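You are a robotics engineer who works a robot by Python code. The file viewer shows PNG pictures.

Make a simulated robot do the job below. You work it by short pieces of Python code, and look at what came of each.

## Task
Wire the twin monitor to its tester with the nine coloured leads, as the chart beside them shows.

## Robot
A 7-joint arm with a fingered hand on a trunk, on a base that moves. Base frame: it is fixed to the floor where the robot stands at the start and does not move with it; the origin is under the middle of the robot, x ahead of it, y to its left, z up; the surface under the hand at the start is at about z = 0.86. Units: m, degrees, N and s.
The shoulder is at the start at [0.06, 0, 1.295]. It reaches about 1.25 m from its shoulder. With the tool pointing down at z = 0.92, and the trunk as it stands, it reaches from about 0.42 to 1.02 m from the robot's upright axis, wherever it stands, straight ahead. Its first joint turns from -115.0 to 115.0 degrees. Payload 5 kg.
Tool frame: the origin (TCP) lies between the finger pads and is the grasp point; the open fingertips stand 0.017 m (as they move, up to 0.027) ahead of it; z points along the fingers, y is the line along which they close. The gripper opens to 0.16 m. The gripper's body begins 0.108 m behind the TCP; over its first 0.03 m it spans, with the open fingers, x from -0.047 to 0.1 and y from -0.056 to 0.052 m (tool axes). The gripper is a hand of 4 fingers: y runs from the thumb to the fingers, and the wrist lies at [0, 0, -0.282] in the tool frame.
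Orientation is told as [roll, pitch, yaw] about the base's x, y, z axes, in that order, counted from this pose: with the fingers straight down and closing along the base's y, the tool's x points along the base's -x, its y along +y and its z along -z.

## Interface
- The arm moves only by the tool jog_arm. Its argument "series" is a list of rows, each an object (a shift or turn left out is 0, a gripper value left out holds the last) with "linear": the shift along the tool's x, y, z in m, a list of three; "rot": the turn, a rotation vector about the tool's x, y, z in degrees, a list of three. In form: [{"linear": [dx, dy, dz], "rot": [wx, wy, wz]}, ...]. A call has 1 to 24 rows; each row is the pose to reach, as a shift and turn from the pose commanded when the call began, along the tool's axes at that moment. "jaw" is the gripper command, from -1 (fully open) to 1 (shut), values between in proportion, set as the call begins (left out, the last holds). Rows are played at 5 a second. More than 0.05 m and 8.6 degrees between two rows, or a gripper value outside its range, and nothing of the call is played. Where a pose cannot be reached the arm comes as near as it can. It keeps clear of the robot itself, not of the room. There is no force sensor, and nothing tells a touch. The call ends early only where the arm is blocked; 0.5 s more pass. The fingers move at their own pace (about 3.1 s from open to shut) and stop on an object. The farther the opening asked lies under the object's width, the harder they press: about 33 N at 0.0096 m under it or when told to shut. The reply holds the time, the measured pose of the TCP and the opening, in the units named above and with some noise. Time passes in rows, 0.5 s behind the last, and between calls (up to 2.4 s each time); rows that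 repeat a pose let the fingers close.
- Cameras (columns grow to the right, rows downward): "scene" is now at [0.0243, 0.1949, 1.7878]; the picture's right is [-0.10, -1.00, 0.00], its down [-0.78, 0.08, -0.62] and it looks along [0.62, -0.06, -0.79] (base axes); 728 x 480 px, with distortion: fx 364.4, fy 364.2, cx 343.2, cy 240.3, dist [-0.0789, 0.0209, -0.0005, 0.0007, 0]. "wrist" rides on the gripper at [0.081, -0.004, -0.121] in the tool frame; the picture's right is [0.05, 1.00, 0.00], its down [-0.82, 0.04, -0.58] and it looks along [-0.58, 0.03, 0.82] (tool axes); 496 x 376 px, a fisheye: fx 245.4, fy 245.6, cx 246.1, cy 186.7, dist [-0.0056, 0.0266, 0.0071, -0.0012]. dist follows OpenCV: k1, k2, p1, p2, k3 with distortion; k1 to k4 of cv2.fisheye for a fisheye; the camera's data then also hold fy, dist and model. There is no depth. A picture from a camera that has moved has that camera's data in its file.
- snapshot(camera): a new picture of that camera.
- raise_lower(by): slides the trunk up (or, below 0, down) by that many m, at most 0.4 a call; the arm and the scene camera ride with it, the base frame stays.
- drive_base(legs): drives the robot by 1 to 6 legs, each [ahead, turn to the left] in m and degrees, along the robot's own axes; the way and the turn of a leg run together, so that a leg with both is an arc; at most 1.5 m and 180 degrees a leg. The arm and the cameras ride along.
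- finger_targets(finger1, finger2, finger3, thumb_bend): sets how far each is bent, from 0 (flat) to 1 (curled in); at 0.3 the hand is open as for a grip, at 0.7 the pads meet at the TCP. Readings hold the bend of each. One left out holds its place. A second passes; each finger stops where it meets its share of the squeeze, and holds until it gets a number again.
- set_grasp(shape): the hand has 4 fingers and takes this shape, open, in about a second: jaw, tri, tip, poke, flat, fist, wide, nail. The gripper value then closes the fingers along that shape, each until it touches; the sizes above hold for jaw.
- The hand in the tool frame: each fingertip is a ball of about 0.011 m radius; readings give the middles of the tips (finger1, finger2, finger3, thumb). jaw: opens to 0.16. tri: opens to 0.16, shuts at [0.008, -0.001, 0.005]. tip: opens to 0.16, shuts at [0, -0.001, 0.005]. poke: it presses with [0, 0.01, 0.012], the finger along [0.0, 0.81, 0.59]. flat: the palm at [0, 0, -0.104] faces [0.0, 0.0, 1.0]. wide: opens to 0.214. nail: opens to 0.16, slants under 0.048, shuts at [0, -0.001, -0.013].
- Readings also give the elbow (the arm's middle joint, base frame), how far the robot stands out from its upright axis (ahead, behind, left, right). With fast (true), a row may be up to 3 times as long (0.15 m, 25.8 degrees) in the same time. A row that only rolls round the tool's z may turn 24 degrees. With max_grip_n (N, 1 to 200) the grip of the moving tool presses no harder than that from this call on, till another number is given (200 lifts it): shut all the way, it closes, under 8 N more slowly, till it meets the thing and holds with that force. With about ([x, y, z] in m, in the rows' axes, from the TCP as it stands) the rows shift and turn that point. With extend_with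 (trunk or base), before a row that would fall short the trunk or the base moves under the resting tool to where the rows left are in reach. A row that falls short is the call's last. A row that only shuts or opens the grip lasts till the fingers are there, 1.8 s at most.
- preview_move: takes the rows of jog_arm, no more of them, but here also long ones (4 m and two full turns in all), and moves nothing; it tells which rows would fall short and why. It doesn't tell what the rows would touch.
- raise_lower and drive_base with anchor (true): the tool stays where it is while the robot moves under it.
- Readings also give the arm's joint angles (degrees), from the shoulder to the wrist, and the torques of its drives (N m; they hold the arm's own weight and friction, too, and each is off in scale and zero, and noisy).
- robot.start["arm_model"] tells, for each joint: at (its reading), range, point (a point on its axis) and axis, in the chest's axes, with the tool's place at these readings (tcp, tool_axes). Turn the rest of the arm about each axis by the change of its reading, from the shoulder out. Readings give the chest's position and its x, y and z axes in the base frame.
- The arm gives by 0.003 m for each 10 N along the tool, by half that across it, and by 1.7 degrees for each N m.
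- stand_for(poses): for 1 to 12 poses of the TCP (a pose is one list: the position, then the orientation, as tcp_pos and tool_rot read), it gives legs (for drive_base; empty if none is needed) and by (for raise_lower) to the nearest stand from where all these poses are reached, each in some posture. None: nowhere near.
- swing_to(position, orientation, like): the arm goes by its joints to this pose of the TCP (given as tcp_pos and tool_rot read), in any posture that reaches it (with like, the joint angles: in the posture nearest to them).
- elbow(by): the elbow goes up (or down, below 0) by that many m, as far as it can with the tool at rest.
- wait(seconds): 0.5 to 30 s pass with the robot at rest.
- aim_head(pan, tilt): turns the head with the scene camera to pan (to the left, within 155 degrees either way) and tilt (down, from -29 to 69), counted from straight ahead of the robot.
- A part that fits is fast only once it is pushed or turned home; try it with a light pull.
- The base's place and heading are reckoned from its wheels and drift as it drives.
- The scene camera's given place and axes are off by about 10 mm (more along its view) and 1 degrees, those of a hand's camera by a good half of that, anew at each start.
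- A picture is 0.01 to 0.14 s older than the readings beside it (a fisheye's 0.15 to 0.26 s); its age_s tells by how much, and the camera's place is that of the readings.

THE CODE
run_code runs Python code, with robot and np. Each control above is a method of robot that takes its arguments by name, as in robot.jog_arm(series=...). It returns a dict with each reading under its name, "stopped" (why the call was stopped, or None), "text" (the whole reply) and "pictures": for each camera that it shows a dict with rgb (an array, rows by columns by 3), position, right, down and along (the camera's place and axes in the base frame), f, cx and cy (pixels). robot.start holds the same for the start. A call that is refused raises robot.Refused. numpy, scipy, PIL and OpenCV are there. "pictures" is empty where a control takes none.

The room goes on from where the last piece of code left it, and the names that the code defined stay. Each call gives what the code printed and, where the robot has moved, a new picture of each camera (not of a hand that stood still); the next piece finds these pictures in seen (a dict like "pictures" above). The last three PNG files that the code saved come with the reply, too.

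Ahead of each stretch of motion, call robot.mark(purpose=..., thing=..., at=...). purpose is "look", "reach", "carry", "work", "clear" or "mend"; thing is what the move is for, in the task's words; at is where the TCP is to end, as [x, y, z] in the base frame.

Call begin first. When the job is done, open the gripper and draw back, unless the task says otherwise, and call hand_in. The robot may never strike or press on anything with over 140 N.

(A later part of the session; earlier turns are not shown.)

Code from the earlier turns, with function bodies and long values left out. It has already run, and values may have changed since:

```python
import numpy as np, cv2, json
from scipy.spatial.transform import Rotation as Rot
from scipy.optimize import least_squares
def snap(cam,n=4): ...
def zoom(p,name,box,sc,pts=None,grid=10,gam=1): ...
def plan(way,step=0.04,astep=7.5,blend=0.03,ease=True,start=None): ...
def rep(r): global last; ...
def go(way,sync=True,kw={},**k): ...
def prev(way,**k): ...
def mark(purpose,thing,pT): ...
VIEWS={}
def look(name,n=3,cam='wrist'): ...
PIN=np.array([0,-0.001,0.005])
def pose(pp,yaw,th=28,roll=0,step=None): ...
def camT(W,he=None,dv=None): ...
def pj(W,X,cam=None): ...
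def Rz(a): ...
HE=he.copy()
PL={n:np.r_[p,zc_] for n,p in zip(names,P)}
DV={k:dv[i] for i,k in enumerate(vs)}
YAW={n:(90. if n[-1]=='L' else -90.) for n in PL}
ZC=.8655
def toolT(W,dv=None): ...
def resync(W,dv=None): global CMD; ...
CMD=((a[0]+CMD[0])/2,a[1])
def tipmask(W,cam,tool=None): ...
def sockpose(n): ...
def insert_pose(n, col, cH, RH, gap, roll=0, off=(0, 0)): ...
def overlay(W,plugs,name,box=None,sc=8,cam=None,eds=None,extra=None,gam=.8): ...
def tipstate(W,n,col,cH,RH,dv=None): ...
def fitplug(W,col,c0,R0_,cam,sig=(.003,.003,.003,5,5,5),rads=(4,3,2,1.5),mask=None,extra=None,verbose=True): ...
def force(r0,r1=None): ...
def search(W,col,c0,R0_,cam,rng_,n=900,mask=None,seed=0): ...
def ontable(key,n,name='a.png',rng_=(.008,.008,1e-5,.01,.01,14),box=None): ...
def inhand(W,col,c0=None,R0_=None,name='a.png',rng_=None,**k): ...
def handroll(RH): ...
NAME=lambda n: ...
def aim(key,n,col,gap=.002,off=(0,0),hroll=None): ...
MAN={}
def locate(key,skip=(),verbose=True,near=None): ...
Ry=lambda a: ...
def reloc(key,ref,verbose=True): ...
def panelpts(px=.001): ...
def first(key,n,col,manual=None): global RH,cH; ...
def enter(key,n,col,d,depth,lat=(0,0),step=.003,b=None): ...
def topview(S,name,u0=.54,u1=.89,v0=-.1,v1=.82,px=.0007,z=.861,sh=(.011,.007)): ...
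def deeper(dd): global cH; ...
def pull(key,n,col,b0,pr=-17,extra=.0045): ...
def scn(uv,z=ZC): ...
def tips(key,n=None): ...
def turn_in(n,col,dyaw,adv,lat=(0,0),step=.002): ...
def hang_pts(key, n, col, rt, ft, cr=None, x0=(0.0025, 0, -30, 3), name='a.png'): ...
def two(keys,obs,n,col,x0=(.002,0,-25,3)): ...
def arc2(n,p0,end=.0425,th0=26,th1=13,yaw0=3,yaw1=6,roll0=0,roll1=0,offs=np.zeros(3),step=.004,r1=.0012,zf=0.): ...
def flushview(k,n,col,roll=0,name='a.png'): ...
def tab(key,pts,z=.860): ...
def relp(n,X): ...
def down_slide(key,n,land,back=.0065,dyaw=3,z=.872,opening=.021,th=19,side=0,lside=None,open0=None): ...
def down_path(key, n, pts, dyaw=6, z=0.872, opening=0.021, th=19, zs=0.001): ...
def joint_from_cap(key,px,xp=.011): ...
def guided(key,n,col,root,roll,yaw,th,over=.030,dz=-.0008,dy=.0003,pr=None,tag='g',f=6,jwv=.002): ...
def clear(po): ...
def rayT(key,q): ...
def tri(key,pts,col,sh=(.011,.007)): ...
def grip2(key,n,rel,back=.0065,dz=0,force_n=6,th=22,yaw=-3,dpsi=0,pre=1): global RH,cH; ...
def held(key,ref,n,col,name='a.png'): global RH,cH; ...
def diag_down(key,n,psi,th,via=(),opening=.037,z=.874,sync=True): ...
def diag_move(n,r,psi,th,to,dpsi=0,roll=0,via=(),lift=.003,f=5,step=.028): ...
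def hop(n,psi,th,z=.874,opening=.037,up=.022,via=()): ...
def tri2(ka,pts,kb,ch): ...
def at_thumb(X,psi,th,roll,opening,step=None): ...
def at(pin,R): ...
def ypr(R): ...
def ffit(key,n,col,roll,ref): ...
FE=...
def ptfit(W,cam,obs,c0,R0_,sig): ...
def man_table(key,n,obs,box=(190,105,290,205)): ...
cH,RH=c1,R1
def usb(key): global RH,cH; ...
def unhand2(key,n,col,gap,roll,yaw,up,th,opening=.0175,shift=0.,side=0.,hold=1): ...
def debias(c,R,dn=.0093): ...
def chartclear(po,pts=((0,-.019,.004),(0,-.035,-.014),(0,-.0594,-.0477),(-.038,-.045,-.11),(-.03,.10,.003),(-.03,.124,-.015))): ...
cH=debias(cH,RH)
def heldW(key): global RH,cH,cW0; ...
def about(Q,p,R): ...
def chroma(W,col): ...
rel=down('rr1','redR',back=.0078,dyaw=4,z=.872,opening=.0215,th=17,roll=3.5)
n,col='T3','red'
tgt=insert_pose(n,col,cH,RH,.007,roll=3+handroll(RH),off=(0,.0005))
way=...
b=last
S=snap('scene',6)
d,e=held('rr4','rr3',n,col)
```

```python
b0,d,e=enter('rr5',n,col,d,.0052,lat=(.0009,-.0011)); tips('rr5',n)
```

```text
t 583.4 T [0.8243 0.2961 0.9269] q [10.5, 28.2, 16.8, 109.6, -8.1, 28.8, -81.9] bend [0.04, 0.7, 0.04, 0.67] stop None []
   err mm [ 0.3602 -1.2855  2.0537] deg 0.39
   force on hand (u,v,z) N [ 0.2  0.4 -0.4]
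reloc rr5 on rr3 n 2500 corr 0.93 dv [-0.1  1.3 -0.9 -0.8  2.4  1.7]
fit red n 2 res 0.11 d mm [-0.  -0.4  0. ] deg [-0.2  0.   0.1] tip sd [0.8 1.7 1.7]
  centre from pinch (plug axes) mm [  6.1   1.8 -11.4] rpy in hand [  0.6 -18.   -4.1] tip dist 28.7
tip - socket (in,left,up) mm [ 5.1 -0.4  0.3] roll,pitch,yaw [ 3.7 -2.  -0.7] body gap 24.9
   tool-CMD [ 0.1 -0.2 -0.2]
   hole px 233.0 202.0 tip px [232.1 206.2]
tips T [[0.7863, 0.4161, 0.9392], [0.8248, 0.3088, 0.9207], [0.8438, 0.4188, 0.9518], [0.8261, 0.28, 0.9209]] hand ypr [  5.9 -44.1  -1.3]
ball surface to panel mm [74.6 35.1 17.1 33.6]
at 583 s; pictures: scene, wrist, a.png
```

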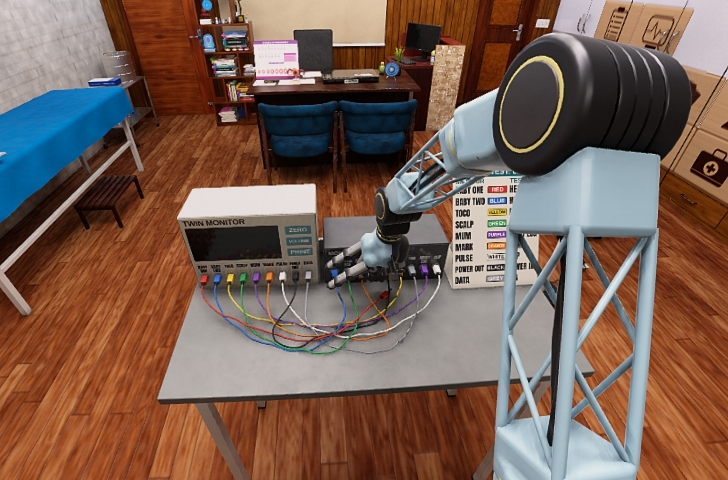

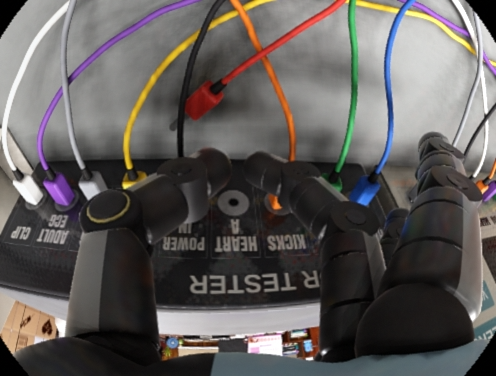

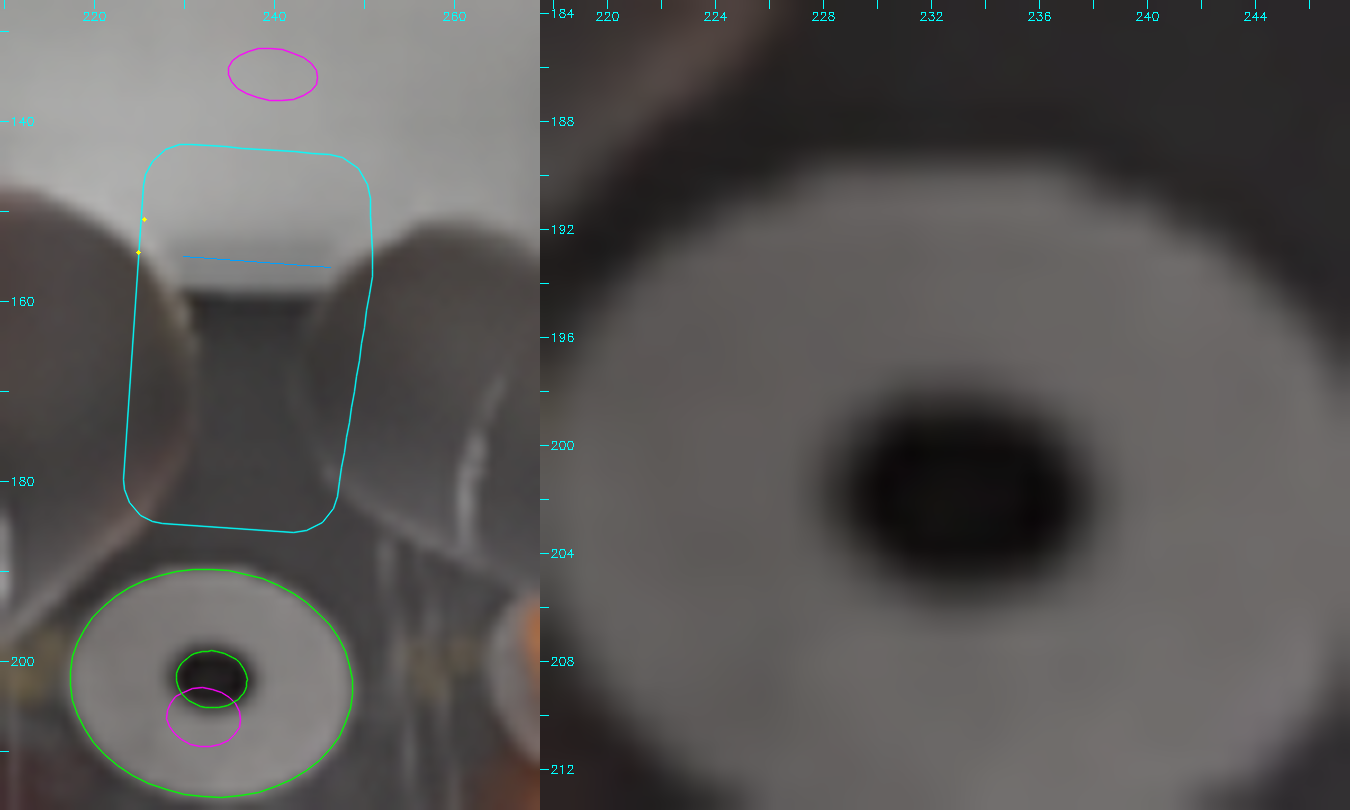

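```python
W=look('rf1',n=8); reloc('rf1','rr3'); X=tab('rf1',[(204,100),(222,84),(172,126),(260,55),(300,28)],z=ZC); print(X.round(4))
zoom(W,'b.png',(130,0,330,160),6,gam=.7)
S=snap('scene',8); SF=S; zoom(S,'c.png',(330,255,450,345),10,gam=.7)
PL['redR']=X[0]; YAW['redR']=np.degrees(np.arctan2(*(X[2]-X[1])[[1,0]])); print(YAW['redR'])
ontable('rf1','redR',rng_=(.008,.008,1e-5,.01,.01,12))
```

```text
reloc rf1 on rr3 n 2500 corr 0.93 dv [-0.1  1.3 -0.9 -0.8  2.4  1.7]
[[0.8105 0.2736 0.8649]
 [0.7973 0.2862 0.8649]
 [0.8338 0.2477 0.8649]
 [0.7742 0.3101 0.8649]
 [0.7524 0.3331 0.8649]]
-46.5126989345409
fit red n 55 res 0.34 d mm [ 0.7  0.4 -1.7] deg [ 1.8  0.7 -0.1] tip sd [0.3 0.5 0.9]
   redR [0.8115 0.2723 0.8631] -44.7 pinch [0.8253 0.2966 0.9197] tool-CMD [ 0.1 -0.2 -0.2] 0.29
at 583 s; pictures: b.png, c.png, a.png
```

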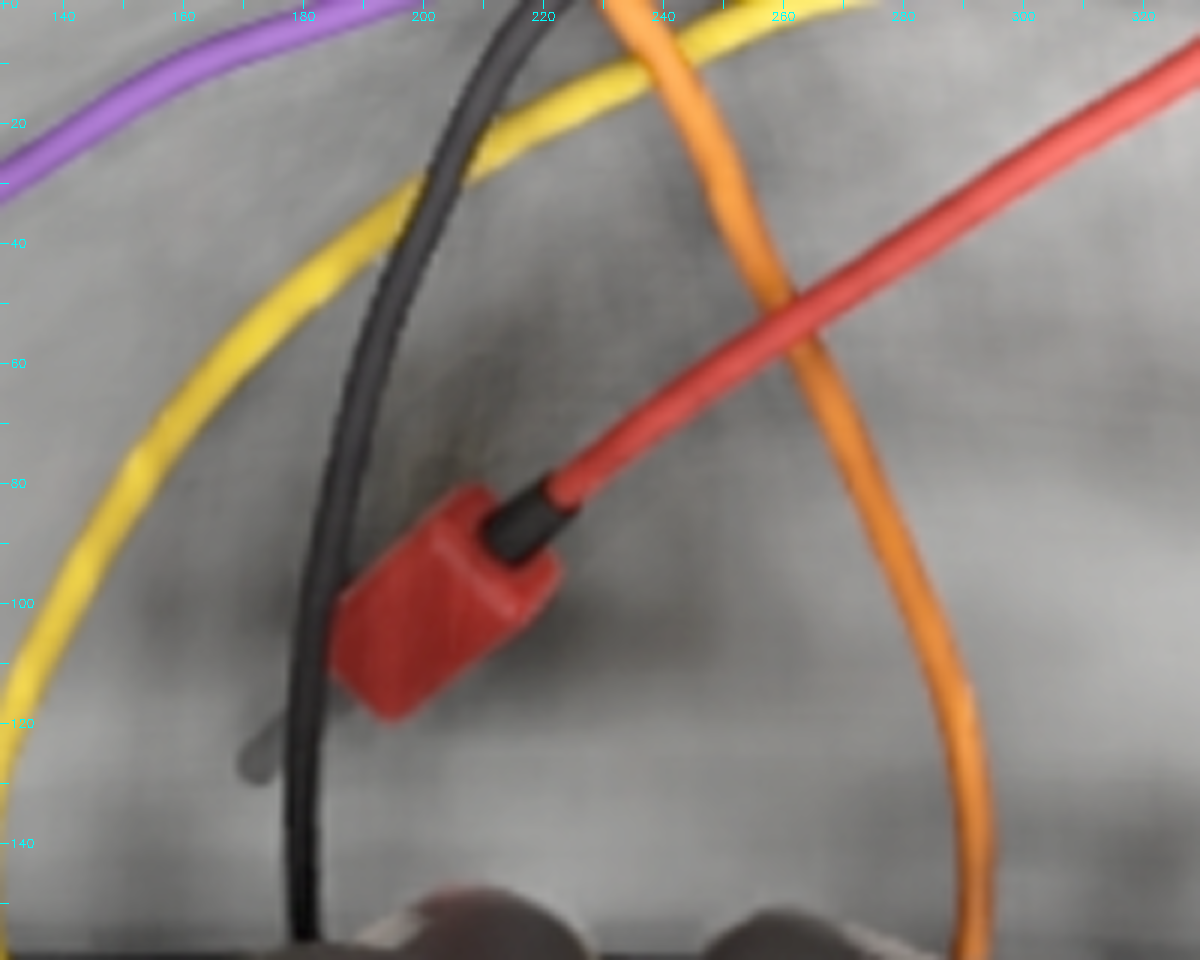

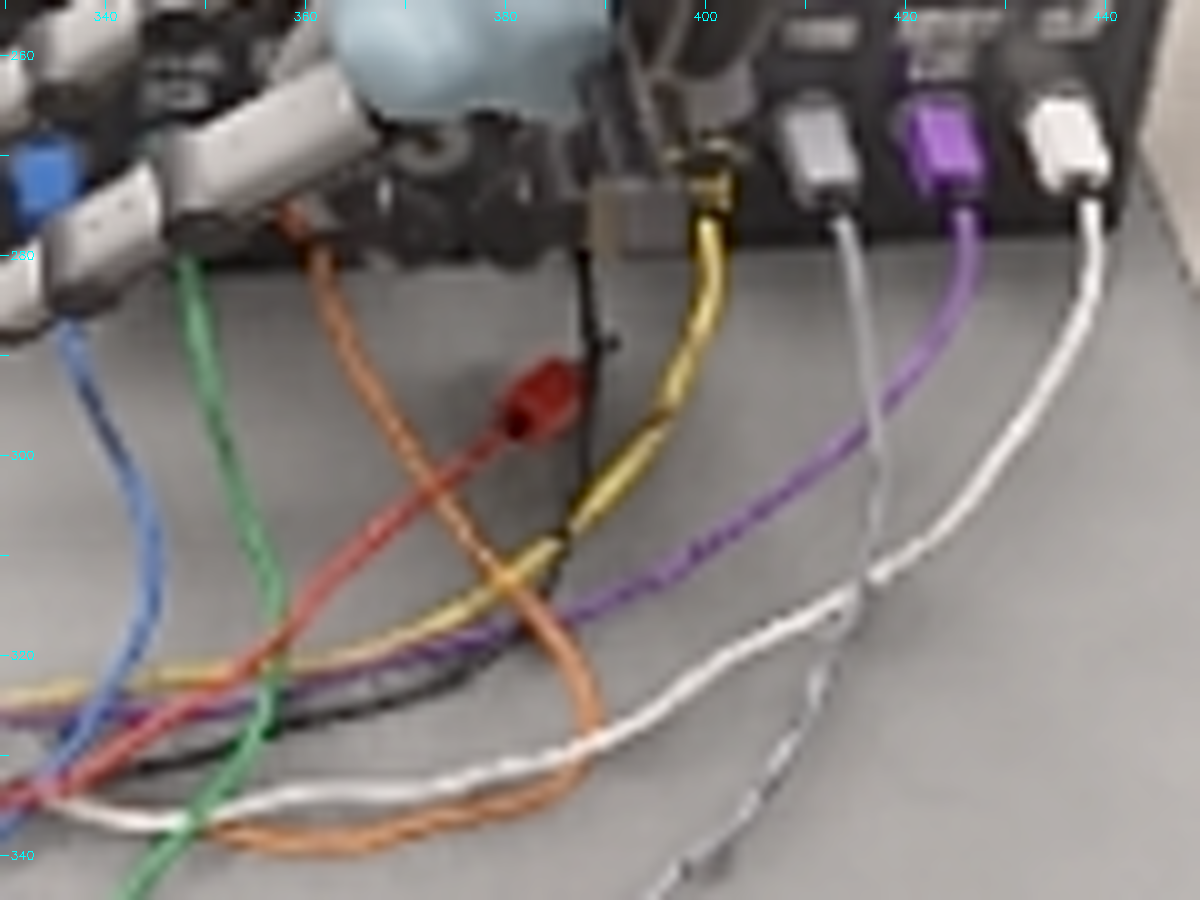

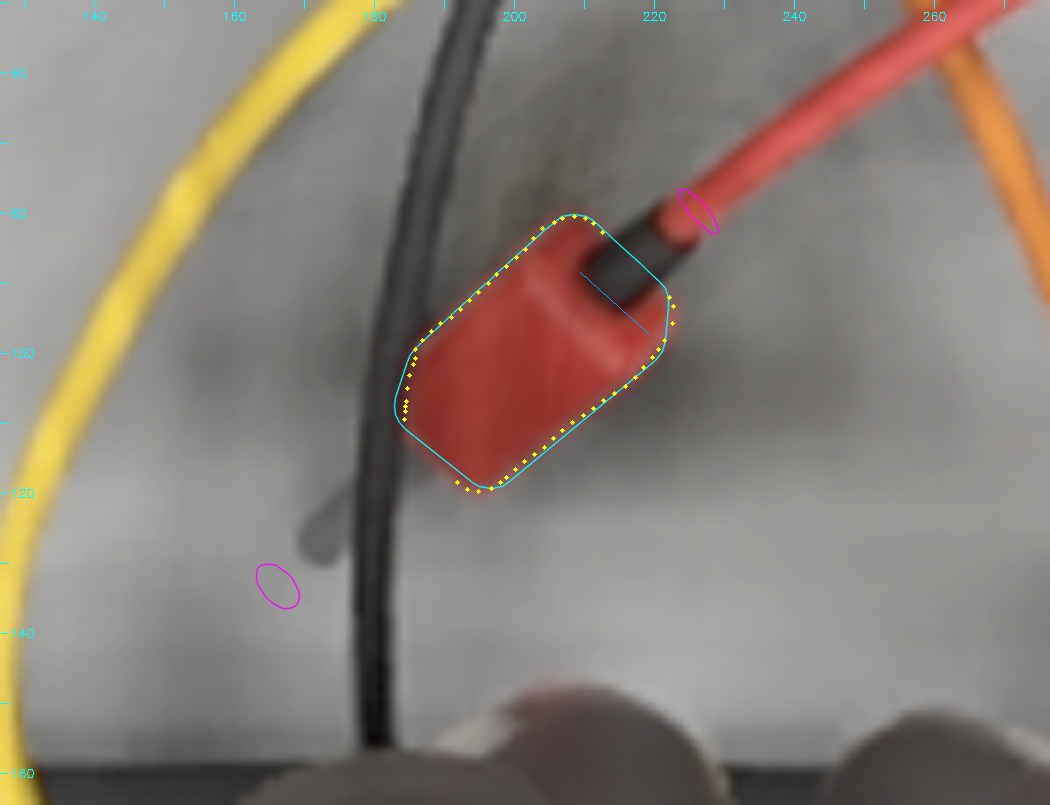

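```python
W=VIEWS['rf1']; cam=camT(W,HE,DV['rf1'])
FE['tip']=[.0139+.030-.003,0,0]
c0=np.array([.80,.275,.875]); R0_=Rz(-45)@Ry(20)
sg=np.r_[.02,.02,.02,np.radians([20,20,20])]
def P(x): return c0+x[:3],R0_@Rot.from_rotvec(x[3:]).as_matrix()
obs={'tip':(172.5,126.3,.5),'rtl':(215.5,102.5,.7),'rtr':(202,88.5,.7),'root':(223.3,81.5,1.2),'ftl':(195,119,.8),'rbl':(222,94.5,.8),'rbr':(208.5,81,.8)}
def F(x):
    c,R=P(x); return np.concatenate([(pj(W,c+R@FE[k],cam)[0]-q[:2])/q[2] for k,q in obs.items()]+[x/sg,[((c+R@FE['tip'])[2]-.8612)/.0005]])
z=least_squares(F,np.zeros(6),x_scale=sg); c,R=P(z.x); print(z.fun.round(1)); print(c,Rot.from_matrix(R).as_euler('xyz',degrees=True))
c,R,ed=fitplug(W,'red',c,R,cam,sig=(.002,.002,.002,5,3,3),mask=tipmask(W,None),rads=(2.5,2,1.5)); print(c,Rot.from_matrix(R).as_euler('xyz',degrees=True),'tip',c+R@FE['tip'],'root',c+R@FE['root'])
overlay(W,[('red',c,R)],'a.png',(150,55,260,145),10,cam,[ed],gam=.6); cF,RF=c,R
# scene camera, locally corrected on the seated plugs
camS=camT(SF,np.zeros(6)); ref={'T6':(412.3,270.5),'T7':(424.2,269.7),'T8':(436.6,269),'T0':(334.3,273.3)}
for k,q in ref.items(): print(k,pj(SF,sockpose(k)[0]+[-.014,0,0],camS)[0]-q)
print('red in scene',pj(SF,np.array([c,c+R@FE['tip'],c+R@FE['root']]),camS).round(1))
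```

```text
[-0.5  0.3  2.   1.2 -1.8 -1.3 -0.6  1.1 -1.1  2.8  1.5 -1.2  0.4 -2.1  0.4 -0.1 -0.2  0.6 -0.2  0.3 -0.9]
[0.8071 0.272  0.8719] [ 12.674   15.7979 -39.7745]
fit red n 49 res 0.09 d mm [ 0.1  0.2 -0.6] deg [ 2.8 -0.4 -0.7] tip sd [0.7 0.3 0.9]
[0.8072 0.2723 0.8713] [ 15.2258  15.5513 -40.5461] tip [0.8371 0.2467 0.8603] root [0.7896 0.287  0.8787]
T6 [-3.3202 -3.1584]
T7 [-2.6258 -3.0204]
T8 [-2.5233 -2.9834]
T0 [-2.4659 -2.036 ]
red in scene [[381.2 291.7]
 [388.2 286.2]
 [377.  294.8]]
at 583 s; pictures: a.png
```

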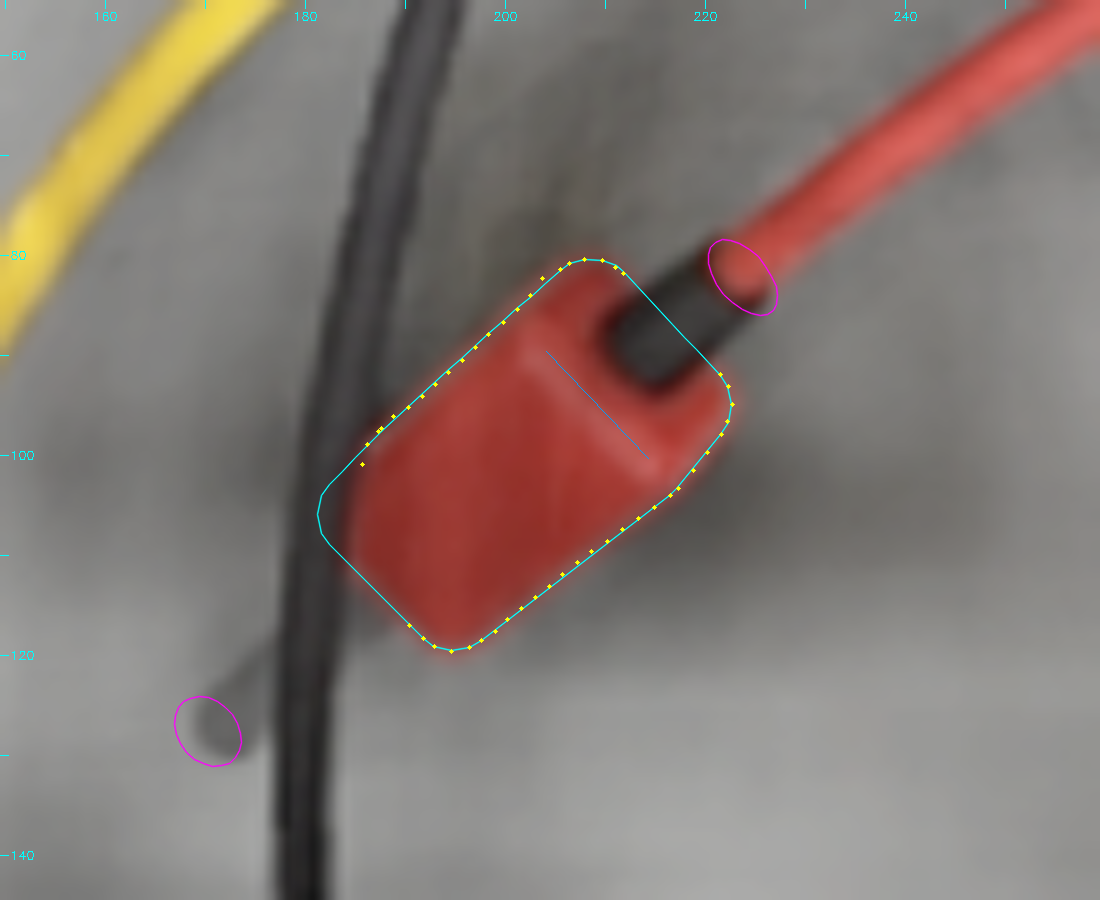

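```python
W=VIEWS['rf1']; cam=camT(W,HE,DV['rf1']); offS=np.array([2.6,2.85])
def trace(wp,sp):
    sp=np.array(sp,float); t=np.linspace(0,len(sp)-1,400); Sp=np.c_[np.interp(t,range(len(sp)),sp[:,0]),np.interp(t,range(len(sp)),sp[:,1])]; out=[]
    for q in wp:
        Xs=np.array([tab('rf1',[q],z=z_)[0] for z_ in(.86,.92)]); L=Xs[0]+np.linspace(0,1,61)[:,None]*(Xs[1]-Xs[0]); uv=pj(SF,L,camS)+offS
        d=np.linalg.norm(uv[:,None]-Sp[None],axis=2).min(1); i=d.argmin(); out.append(L[i]); print('  ',q,L[i].round(3),'miss',d[i].round(2),'range ok',L[d<d[i]+.4][:,2].round(3)[[0,-1]])
    return np.array(out)
print('black'); CB=trace([(180,150),(180,125),(183,100),(187,75),(193,50),(203,28),(220,2)],[(387.7,280),(388.7,288),(388.4,296),(387.6,303),(385.7,309),(383.5,314.5),(379,320),(372,324)])
print('orange'); CO=trace([(292,150),(290,118),(280,90),(264,55),(250,27),(233,2)],[(360.5,279),(363,287),(368,296),(373,303.5),(378,310.5),(383.5,316),(388,321),(389.3,327)])
print('yellow'); CY=trace([(128,150),(132,118),(143,93),(160,68),(185,43),(215,22),(260,2)],[(400.3,277),(400.2,286),(396.5,295),(391,303),(385,309),(376,314.5),(364,319),(345,322)])
print('red'); CR=trace([(230,75),(262,53),(300,26),(335,5)],[(379,298),(372,305),(363,312.5),(357,318.5),(348,325),(335,333)])
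for k,pxs,xp in[('rr4',[(304,170),(356,216)],.011),('o4',[(321,173),(374,219)],.011),('rf1',[(435,142),(460,181)],.041),('pr8ugq',[(407,129),(440,177)],.041)]:
    print(k,VIEWS[k]['rd']['bend'],[joint_from_cap(k,p,xp).round(4)[1:] for p in pxs])
```

```text
black
   (180, 150) [0.833 0.258 0.895] miss 0.02 range ok [0.86 0.92]
   (180, 125) [0.807 0.261 0.901] miss 0.0 range ok [0.86 0.92]
   (183, 100) [0.806 0.26  0.873] miss 0.01 range ok [0.86 0.92]
   (187, 75) [0.776 0.267 0.896] miss 0.0 range ok [0.866 0.92 ]
   (193, 50) [0.761 0.271 0.9  ] miss 0.02 range ok [0.877 0.92 ]
   (203, 28) [0.752 0.275 0.886] miss 0.03 range ok [0.876 0.894]
   (220, 2) [0.739 0.283 0.873] miss 0.05 range ok [0.866 0.88 ]
orange
   (292, 150) [0.821 0.332 0.906] miss 0.1 range ok [0.904 0.908]
   (290, 118) [0.8   0.327 0.901] miss 0.12 range ok [0.899 0.904]
   (280, 90) [0.785 0.32  0.893] miss 0.07 range ok [0.891 0.895]
   (264, 55) [0.767 0.309 0.884] miss 0.07 range ok [0.882 0.886]
   (250, 27) [0.753 0.3   0.877] miss 0.02 range ok [0.875 0.879]
   (233, 2) [0.739 0.29  0.871] miss 0.05 range ok [0.869 0.873]
yellow
   (128, 150) [0.818 0.228 0.911] miss 0.03 range ok [0.906 0.915]
   (132, 118) [0.799 0.233 0.903] miss 0.03 range ok [0.899 0.906]
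   (143, 93) [0.786 0.241 0.898] miss 0.06 range ok [0.893 0.902]
   (160, 68) [0.774 0.251 0.89 ] miss 0.04 range ok [0.887 0.894]
   (185, 43) [0.763 0.264 0.88 ] miss 0.03 range ok [0.877 0.883]
   (215, 22) [0.752 0.281 0.873] miss 0.06 range ok [0.871 0.876]
   (260, 2) [0.738 0.305 0.87 ] miss 0.1 range ok [0.868 0.873]
red
   (230, 75) [0.78  0.291 0.888] miss 0.1 range ok [0.88 0.89]
   (262, 53) [0.769 0.309 0.876] miss 0.04 range ok [0.869 0.884]
   (300, 26) [0.748 0.328 0.882] miss 0.06 range ok [0.876 0.888]
   (335, 5) [0.732 0.347 0.879] miss 0.04 range ok [0.87  0.888]
rr4 [0.15, 0.68, 0.15, 0.66] [array([ 0.0342, -0.012 ]), array([ 0.0509, -0.0479])]
o4 [0.02, 0.61, 0.02, 0.61] [array([ 0.0432, -0.0143]), array([ 0.0594, -0.05  ])]
rf1 [0.04, 0.7, 0.04, 0.67] [array([ 0.0994, -0.0263]), array([ 0.0835, -0.0626])]
pr8ugq [0.27, 0.7, 0.26, 0.69] [array([ 0.0886, -0.0132]), array([ 0.0732, -0.0607])]
at 583 s; pictures: none, as the robot has not moved
```

```python
FB=np.array([0,.27,.5,.61,.68]); FJ=np.array([[[.125,-.015],[.1,-.026],[.0835,-.063]],[[.095,.004],[.0886,-.015],[.073,-.06]],[[.052,.006],[.058,-.017],[.066,-.055]],[[.029,.006],[.043,-.014],[.059,-.05]],[[.0146,.006],[.034,-.012],[.051,-.048]]])
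def fing(x,b,sg=1):
    J=np.array([[np.interp(b,FB,FJ[:,j,k]) for k in(0,1)] for j in range(3)]+[[.04,-.11]]); J[:,0]*=sg
    if sg<0: J+=[[-.002,-.002],[0,0],[-.006,0],[0,0]]
    t=np.linspace(0,3,25); return np.c_[np.full(25,x),np.interp(t,range(4),J[:,0]),np.interp(t,range(4),J[:,1])]
def dens(C): C=np.array(C); t=np.linspace(0,len(C)-1,60); return np.c_[[np.interp(t,range(len(C)),C[:,k]) for k in range(3)]].T
CORD={'black':dens([(.833,.26,.911),(.805,.261,.905),(.79,.263,.90),(.776,.267,.895),(.752,.275,.885),(.739,.283,.876)]),'orange':dens(np.vstack([[.833,.332,.911],CO])),'yellow':dens(np.vstack([[.833,.224,.911],CY])),
      'red':dens([(.79,.287,.879),(.78,.295,.883),(.766,.309,.887),(.748,.328,.885)]),'green':dens([(.835,.368,.911),(.80,.366,.904),(.76,.36,.888),(.72,.356,.874)]),'blue':dens([(.835,.404,.911),(.80,.40,.904),(.76,.39,.888),(.72,.395,.874)])}
def handcheck(p,R,b1,b2,b3,bt):
    for nm,Fg in(('f1',fing(.03,b1)),('f2',fing(0,b2)),('f3',fing(-.03,b3)),('th',fing(0,bt,-1))):
        X=p+Fg@R.T; o={'panel':.8715-X[:,0].max()-.012,'table':X[:,2].min()-.8735}
        for k in('T0','T1','T2','T4','T5'):
            d=np.maximum(np.abs(X-sockpose(k)[0]-[-.014,0,0])-[.014,.008,.008],0); o[k]=np.linalg.norm(d,axis=1).min()-.0115
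        for k,C in CORD.items(): o[k]=np.linalg.norm(X[:,None]-C[None],axis=2).min()-.013
        print('  ',nm,X[0].round(3),{k:int(round(v*1000)) for k,v in o.items() if v<.008})
G=cF-.007*RF[:,0]; print(G)
for psi in(-30,-25):
  for z_,b in((.905,.68),(.896,.68),(.885,.645),(.8755,.645)):
    print(psi,z_); handcheck(*pose(np.r_[G[:2],z_],psi,7,3),.5,b,.64,b)
```

```text
[0.8021 0.2767 0.8732]
-30 0.905
   f1 [0.803 0.338 0.903] {'orange': -4}
   f2 [0.81  0.29  0.905] {}
   f3 [0.84  0.282 0.909] {'T4': 3}
   th [0.794 0.263 0.905] {'black': -9}
-30 0.896
   f1 [0.803 0.338 0.894] {'orange': -2}
   f2 [0.81  0.29  0.896] {}
   f3 [0.84  0.282 0.9  ] {'T4': 3}
   th [0.794 0.263 0.896] {'black': -10, 'yellow': 2}
-30 0.885
   f1 [0.803 0.338 0.883] {'orange': 0}
   f2 [0.814 0.296 0.885] {'orange': 6}
   f3 [0.84  0.282 0.889] {}
   th [0.791 0.257 0.885] {'black': 1, 'yellow': -9}
-30 0.8755
   f1 [0.803 0.338 0.874] {'table': 0, 'orange': 3}
   f2 [0.814 0.296 0.876] {'table': 2, 'orange': 2}
   f3 [0.84  0.282 0.879] {'table': 6, 'T2': 7}
   th [0.791 0.257 0.875] {'table': 2, 'black': 7, 'yellow': -10}
-25 0.905
   f1 [0.798 0.337 0.903] {'orange': -2}
   f2 [0.809 0.291 0.905] {}
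   f3 [0.839 0.286 0.909] {'T4': 6}
   th [0.795 0.263 0.905] {'black': -10, 'yellow': 8}
-25 0.896
   f1 [0.798 0.337 0.894] {'orange': -1}
   f2 [0.809 0.291 0.896] {}
   f3 [0.839 0.286 0.9  ] {'T4': 6}
   th [0.795 0.263 0.896] {'black': -9, 'yellow': 1}
-25 0.885
   f1 [0.798 0.337 0.883] {'orange': 1}
   f2 [0.812 0.297 0.885] {'orange': 4}
   f3 [0.839 0.286 0.889] {'T2': 7}
   th [0.792 0.256 0.885] {'black': 2, 'yellow': -10}
-25 0.8755
   f1 [0.798 0.337 0.874] {'table': 0, 'orange': 3, 'green': 8}
   f2 [0.812 0.297 0.876] {'table': 2, 'orange': 1}
   f3 [0.839 0.286 0.879] {'table': 6, 'T2': 3}
   th [0.792 0.256 0.875] {'table': 2, 'yellow': -10}
at 583 s; pictures: none, as the robot has not moved
```

```python
resync(VIEWS['rf1'],DV['rf1']); A0=np.array([.786,.2905])
way=[pose([.812,.295,.932],0,12,4,step=.015),pose(np.r_[A0+[.004,.002],.934],-8,9,3,step=.02)]
for w in way: handcheck(w[0],w[1],0,.68,0,.68); handcheck(w[0],w[1],.5,.68,.64,.68)
mark('mend',NAME('redR'),way[-1][0]); go(way,sync=False,kw=dict(max_grip_n=10))
r=robot.finger_targets(finger1=.5,finger2=.68,finger3=.64,thumb_bend=.675); rep(r)
for z_ in(.915,.90,.886): print(z_); handcheck(*pose(np.r_[A0,z_],-30,7,3),.5,.68,.64,.675)
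W=look('rf2',n=4); DV['rf2']=np.zeros(6); cam=camT(W,HE,DV['rf2'])
c,R,ed=fitplug(W,'red',cF,RF,cam,sig=(.002,.002,.002,5,3,3),mask=tipmask(W,None),rads=(3.5,2.5,1.5)); print(c,Rot.from_matrix(R).as_euler('xyz',degrees=True)); overlay(W,[('red',c,R)],'a.png',(150,80,300,200),7,cam,[ed],gam=.6)
```

```text
f1 [0.778 0.42  0.954] {}
   f2 [0.812 0.311 0.932] {}
   f3 [0.837 0.419 0.967] {}
   th [0.812 0.279 0.932] {}
   f1 [0.783 0.348 0.928] {}
   f2 [0.812 0.311 0.932] {}
   f3 [0.842 0.318 0.939] {}
   th [0.812 0.279 0.932] {}
   f1 [0.775 0.421 0.956] {}
   f2 [0.792 0.308 0.934] {}
   f3 [0.834 0.412 0.965] {}
   th [0.788 0.277 0.934] {}
   f1 [0.768 0.349 0.931] {}
   f2 [0.792 0.308 0.934] {}
   f3 [0.823 0.312 0.939] {}
   th [0.788 0.277 0.934] {}
t 584.6 T [0.7899 0.2922 0.9405] q [6.4, 25.4, 12.7, 110.6, -7.6, 35.2, -70.8] bend [0.02, 0.69, 0.01, 0.68] stop None []
   err mm [ 0.6081 -1.0964  1.516 ] deg 0.28
t 585.8 T [0.79   0.2923 0.9406] q [6.4, 25.4, 12.7, 110.5, -7.6, 35.3, -70.8] bend [0.18, 0.68, 0.17, 0.67] stop None []
0.915
   f1 [0.787 0.351 0.913] {'green': 6}
   f2 [0.794 0.304 0.915] {}
   f3 [0.824 0.296 0.919] {}
   th [0.778 0.276 0.915] {}
0.9
   f1 [0.787 0.351 0.898] {'green': -1}
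   f2 [0.794 0.304 0.9  ] {'orange': 4}
   f3 [0.824 0.296 0.904] {}
   th [0.778 0.276 0.9  ] {'black': -3}
0.886
   f1 [0.787 0.351 0.884] {'green': -4}
   f2 [0.794 0.304 0.886] {'orange': -6, 'red': 3}
   f3 [0.824 0.296 0.89 ] {'T2': 4, 'orange': 7}
   th [0.778 0.276 0.886] {'black': -12, 'yellow': 2, 'red': 4}
fit red n 40 res 0.05 d mm [ 1.6  1.  -1.1] deg [-0.1  2.8  1.5] tip sd [1.  0.4 1.1]
[0.809  0.2724 0.8701] [ 15.7656  17.8192 -38.3   ]
at 586 s; pictures: scene, wrist, a.png
```

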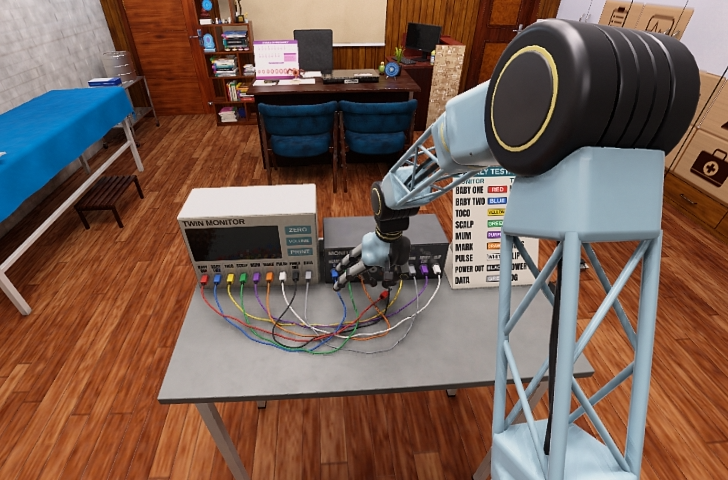

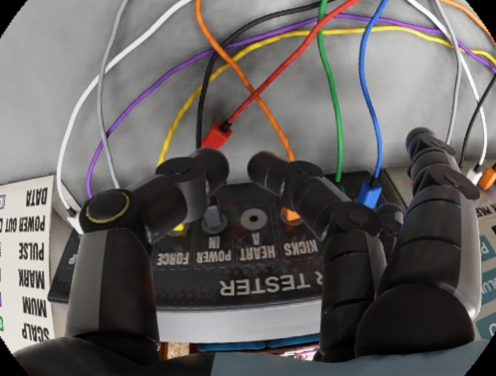

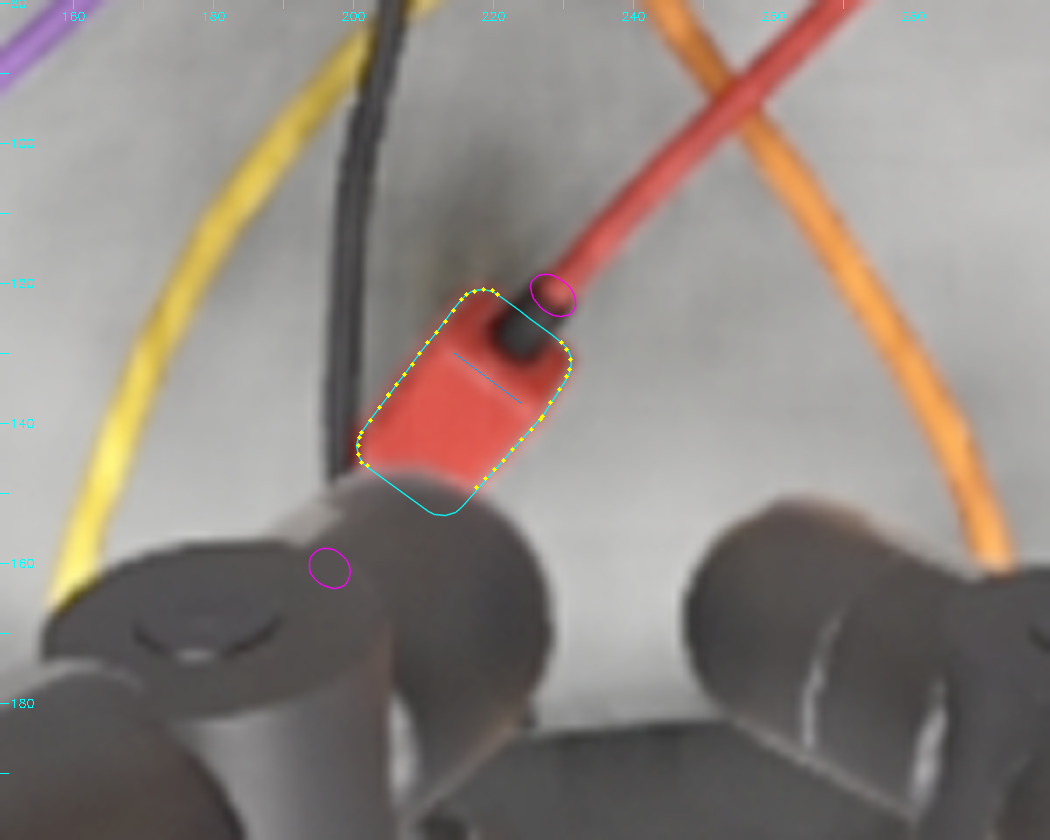

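```python
w=pose(np.r_[A0+[.001,.001],.929],-20,8,3,step=.003); handcheck(w[0],w[1],.2,.68,.2,.68); handcheck(w[0],w[1],.35,.68,.35,.68)
mark('mend',NAME('redR'),w[0]); go([w],sync=False,astep=3,kw=dict(max_grip_n=30)); print(last['fingertips'])
```

```text
f1 [0.794 0.399 0.936] {}
   f2 [0.792 0.306 0.929] {}
   f3 [0.849 0.379 0.944] {}
   th [0.782 0.277 0.929] {}
   f1 [0.787 0.378 0.929] {}
   f2 [0.792 0.306 0.929] {}
   f3 [0.842 0.357 0.938] {'T1': 8}
   th [0.782 0.277 0.929] {}
t 587.5 T [0.7875 0.2906 0.9371] q [2.4, 25.5, 8.6, 110.4, -7.4, 35.9, -58.8] bend [0.43, 0.68, 0.52, 0.67] stop None []
   err mm [ 0.8922 -1.797   3.1031] deg 0.3
[[0.0304, 0.0626, 0.0086], [-0.0001, 0.0152, 0.0064], [-0.031, 0.0433, 0.0153], [-0.0008, -0.0191, 0.0038]]
at 587 s; pictures: scene, wrist
```

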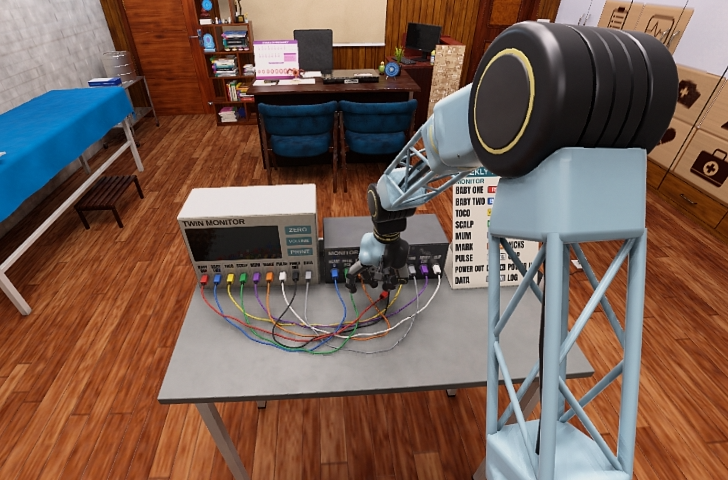

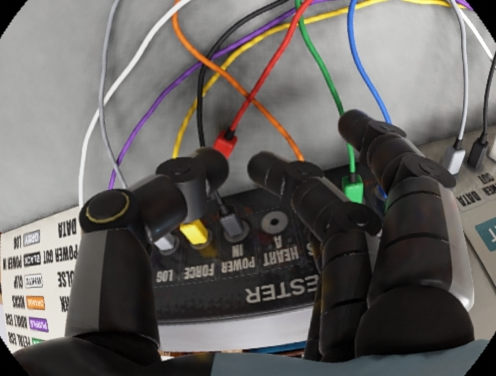

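```python
W=look('rf3',n=3); DV['rf3']=np.zeros(6); resync(W,DV['rf3']); b0=last
A1=A0+[.0015,.0022]
way=[pose(np.r_[A1,.916],-30,7,3,step=.007),pose(np.r_[A1,.899],-30,7,3,step=.007),pose(np.r_[A1+[0,-.0005],.887],-30,7,3,step=.005)]
mark('mend',NAME('redR'),way[-1][0]); go(way,sync=False,astep=4); force(b0); print(last['fingertips'])
W=look('rf4',n=4); DV['rf4']=np.zeros(6); cam=camT(W,HE,DV['rf4']); a=toolT(W,DV['rf4'])
c,R,ed=fitplug(W,'red',cF,RF,cam,sig=(.003,.003,.003,6,5,5),mask=tipmask(W,None),rads=(4,3,2,1.5)); print(c,Rot.from_matrix(R).as_euler('xyz',degrees=True),'pinch',a[0]+a[1]@PIN); overlay(W,[('red',c,R)],'a.png',(160,100,320,230),7,cam,[ed],gam=.6)
```

```text
t 589.7 T [0.7875 0.2916 0.8931] q [-1.5, 29.3, 4.8, 110.6, -7.6, 32.9, -48.1] bend [0.5, 0.68, 0.64, 0.67] stop None []
   err mm [ 0.1231 -1.5241  1.0917] deg 0.17
   force on hand (u,v,z) N [-0.6  0.7  2.3]
[[0.0298, 0.0506, 0.0056], [-0.0001, 0.0152, 0.0064], [-0.0305, 0.0234, 0.0077], [-0.0008, -0.0191, 0.0038]]
fit red n 33 res 0.31 d mm [ 2.   1.5 -0.3] deg [-0.7 -2.6  2.5] tip sd [2.  0.5 0.8]
[0.8096 0.2722 0.8708] [ 14.9521  12.3781 -38.7954] pinch [0.7894 0.2923 0.8874]
at 590 s; pictures: scene, wrist, a.png
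```

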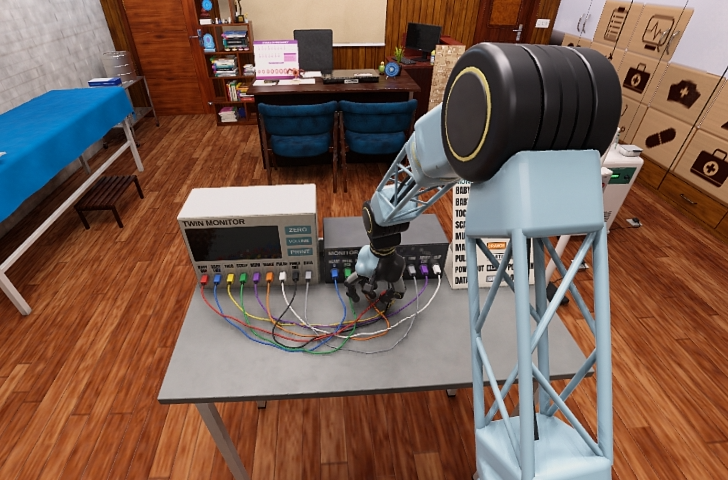

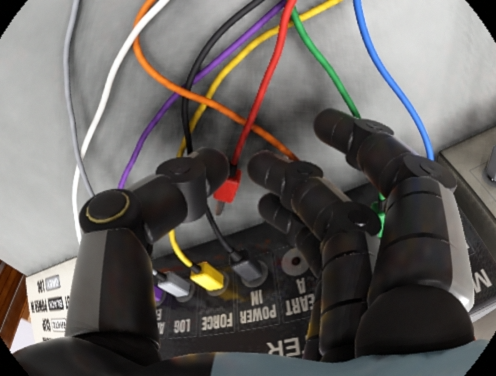

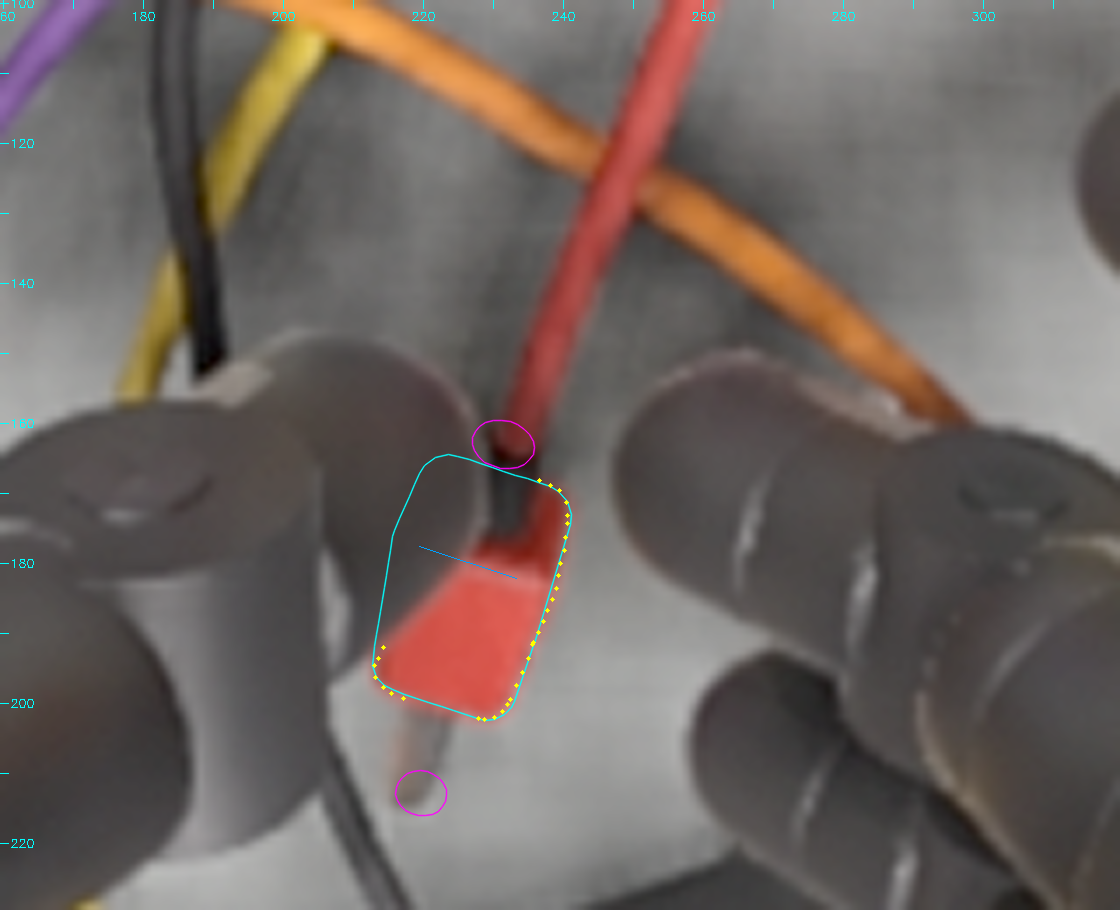

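```python
r=robot.finger_targets(finger2=.64,thumb_bend=.645); rep(r)
resync(VIEWS['rf4'],DV['rf4']); cM=np.array([.8085,.2722,.871]); ax=Rz(-39.3)[:,0]
way=[pose(np.r_[(cM-.022*ax)[:2],.8815],-30,7,3,step=.004),pose(np.r_[(cM-.013*ax)[:2],.877],-30,7,3,step=.005),pose(np.r_[(cM-.007*ax)[:2],.8748],-30,7,3,step=.004)]
mark('mend',NAME('redR'),way[-1][0]); go(way,sync=False,ease=False,kw=dict(max_grip_n=10)); force(b0); print(last['fingertips'])
W=look('rf5',n=4); DV['rf5']=np.zeros(6); cam=camT(W,HE,DV['rf5']); a=toolT(W,DV['rf5'])
c,R=search(W,'red',cM,RF,cam,(.003,.003,.004,12,10,6),mask=tipmask(W,None))
c,R,ed=fitplug(W,'red',c,R,cam,sig=(.003,.003,.003,6,5,5),mask=tipmask(W,None),rads=(3,2,1.5)); pin=a[0]+a[1]@PIN; print(c,Rot.from_matrix(R).as_euler('xyz',degrees=True),'pinch',pin,'plug from pinch',(R.T@(c-pin)*1000).round(1),'tip',c+R@FE['tip']); overlay(W,[('red',c,R)],'a.png',(160,100,320,230),7,cam,[ed],gam=.6); tips('rf5')
```

```text
t 590.8 T [0.7872 0.2917 0.8935] q [-1.4, 29.3, 4.8, 110.7, -7.7, 32.9, -48.2] bend [0.5, 0.65, 0.64, 0.64] stop None []
t 592.5 T [0.8008 0.2767 0.8802] q [0.1, 31.5, 4.8, 108.7, -7.6, 33.2, -49.5] bend [0.5, 0.64, 0.64, 0.64] stop None []
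   err mm [-2.1398 -0.8766  0.3917] deg 0.64
   force on hand (u,v,z) N [-1.1  0.6  2.7]
[[0.0295, 0.0508, 0.0057], [0.0002, 0.0223, 0.0062], [-0.0305, 0.0234, 0.0077], [-0.0003, -0.0242, 0.0033]]
fit red n 59 res 0.27 d mm [ 0.9  0.4 -0.8] deg [-1.6 -4.5  1.4] tip sd [1.  0.3 0.8]
[0.8081 0.2739 0.868 ] [  2.3587   8.0485 -35.007 ] pinch [0.802  0.2765 0.8747] plug from pinch [ 7.4  1.1 -5.8] tip [0.8413 0.2506 0.8622]
tips T [[0.8029, 0.3361, 0.873], [0.8137, 0.2967, 0.8745], [0.8407, 0.2821, 0.8766], [0.7904, 0.2564, 0.8753]] hand ypr [  3.2 -36.5 -32.2]
at 592 s; pictures: scene, wrist, a.png
```

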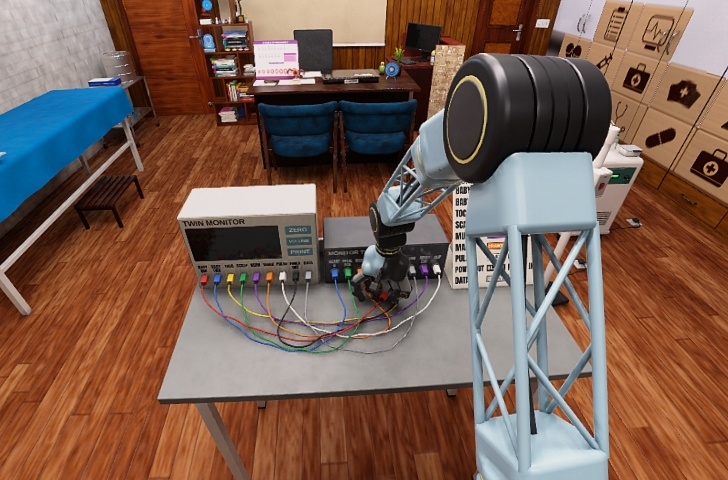

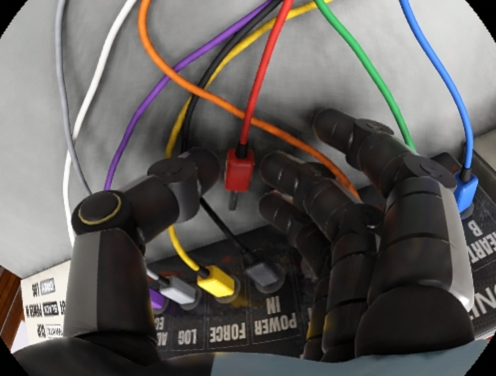

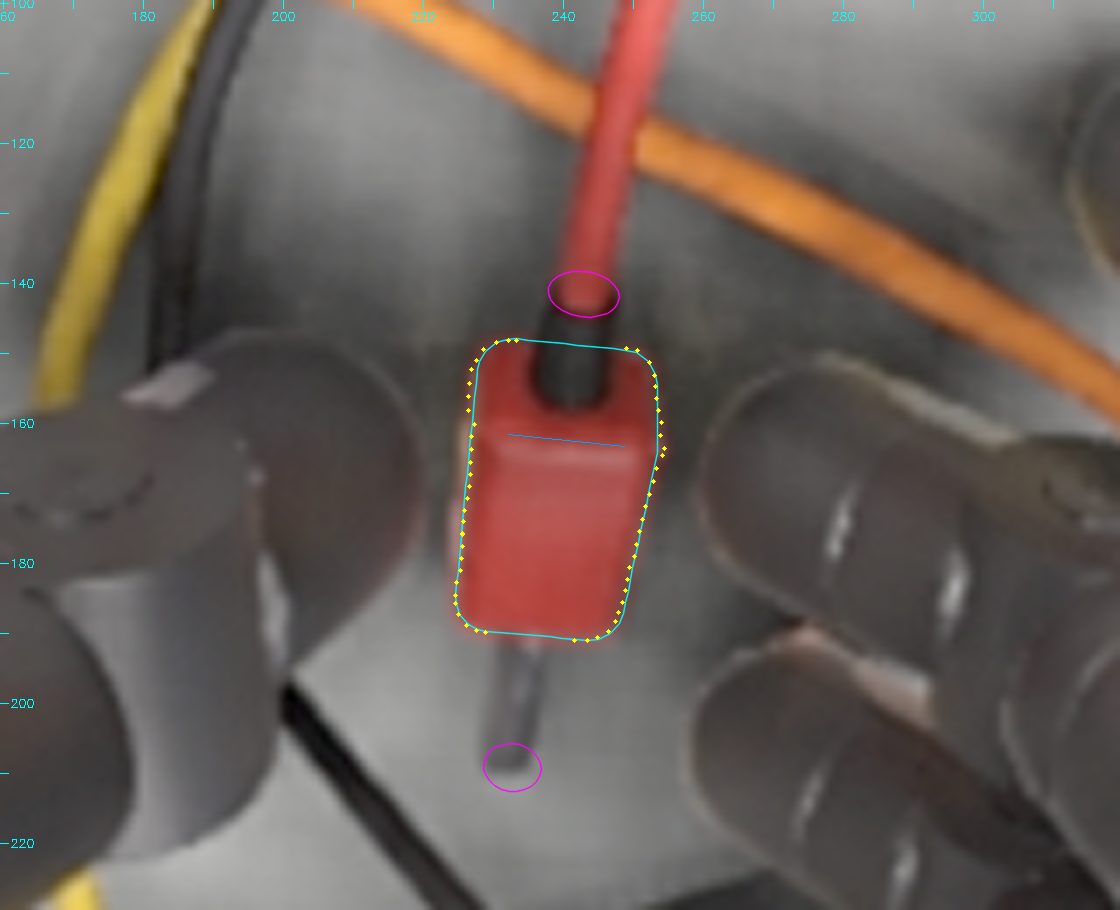

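```python
cT,RT_=c,R; b1=last; mark('mend',NAME('redR'),CMD[0])
r=robot.finger_targets(finger2=.69,thumb_bend=.685); rep(r); force(b1); print(r['fingertips'])
W=look('rf6',n=4); DV['rf6']=np.zeros(6); a=toolT(W,DV['rf6'])
cH,RH=inhand(W,'red',a[1].T@(cT-a[0]),a[1].T@RT_,sig=(.002,.002,.002,5,4,4),rads=(2.5,2,1.5,1.2),rng_=(.002,.003,.002,8,5,5)); print(a[0]+a[1]@cH,Rot.from_matrix(a[1]@RH).as_euler('xyz',degrees=True))
```

```text
t 593.8 T [0.7996 0.2758 0.8823] q [-0.1, 31.4, 4.6, 108.6, -7.7, 33.4, -49.3] bend [0.5, 0.68, 0.64, 0.67] stop None []
   force on hand (u,v,z) N [ 0.7 -0.9 -0. ]
[[0.0295, 0.0508, 0.0057], [-0.0003, 0.0141, 0.007], [-0.0305, 0.0234, 0.0077], [0.0006, -0.0224, 0.0052]]
fit red n 37 res 0.15 d mm [ 0.  -0.5  0.3] deg [ 1.8 -0.3 -0.5] tip sd [0.9 0.4 0.7]
  centre from pinch (plug axes) mm [ 7.4  1.7 -6.1] rpy in hand [  2.7 -15.8  -4.4] tip dist 36.5
[0.8059 0.2711 0.8679] [  3.2417   7.5406 -34.1841]
at 594 s; pictures: scene, wrist, a.png
```

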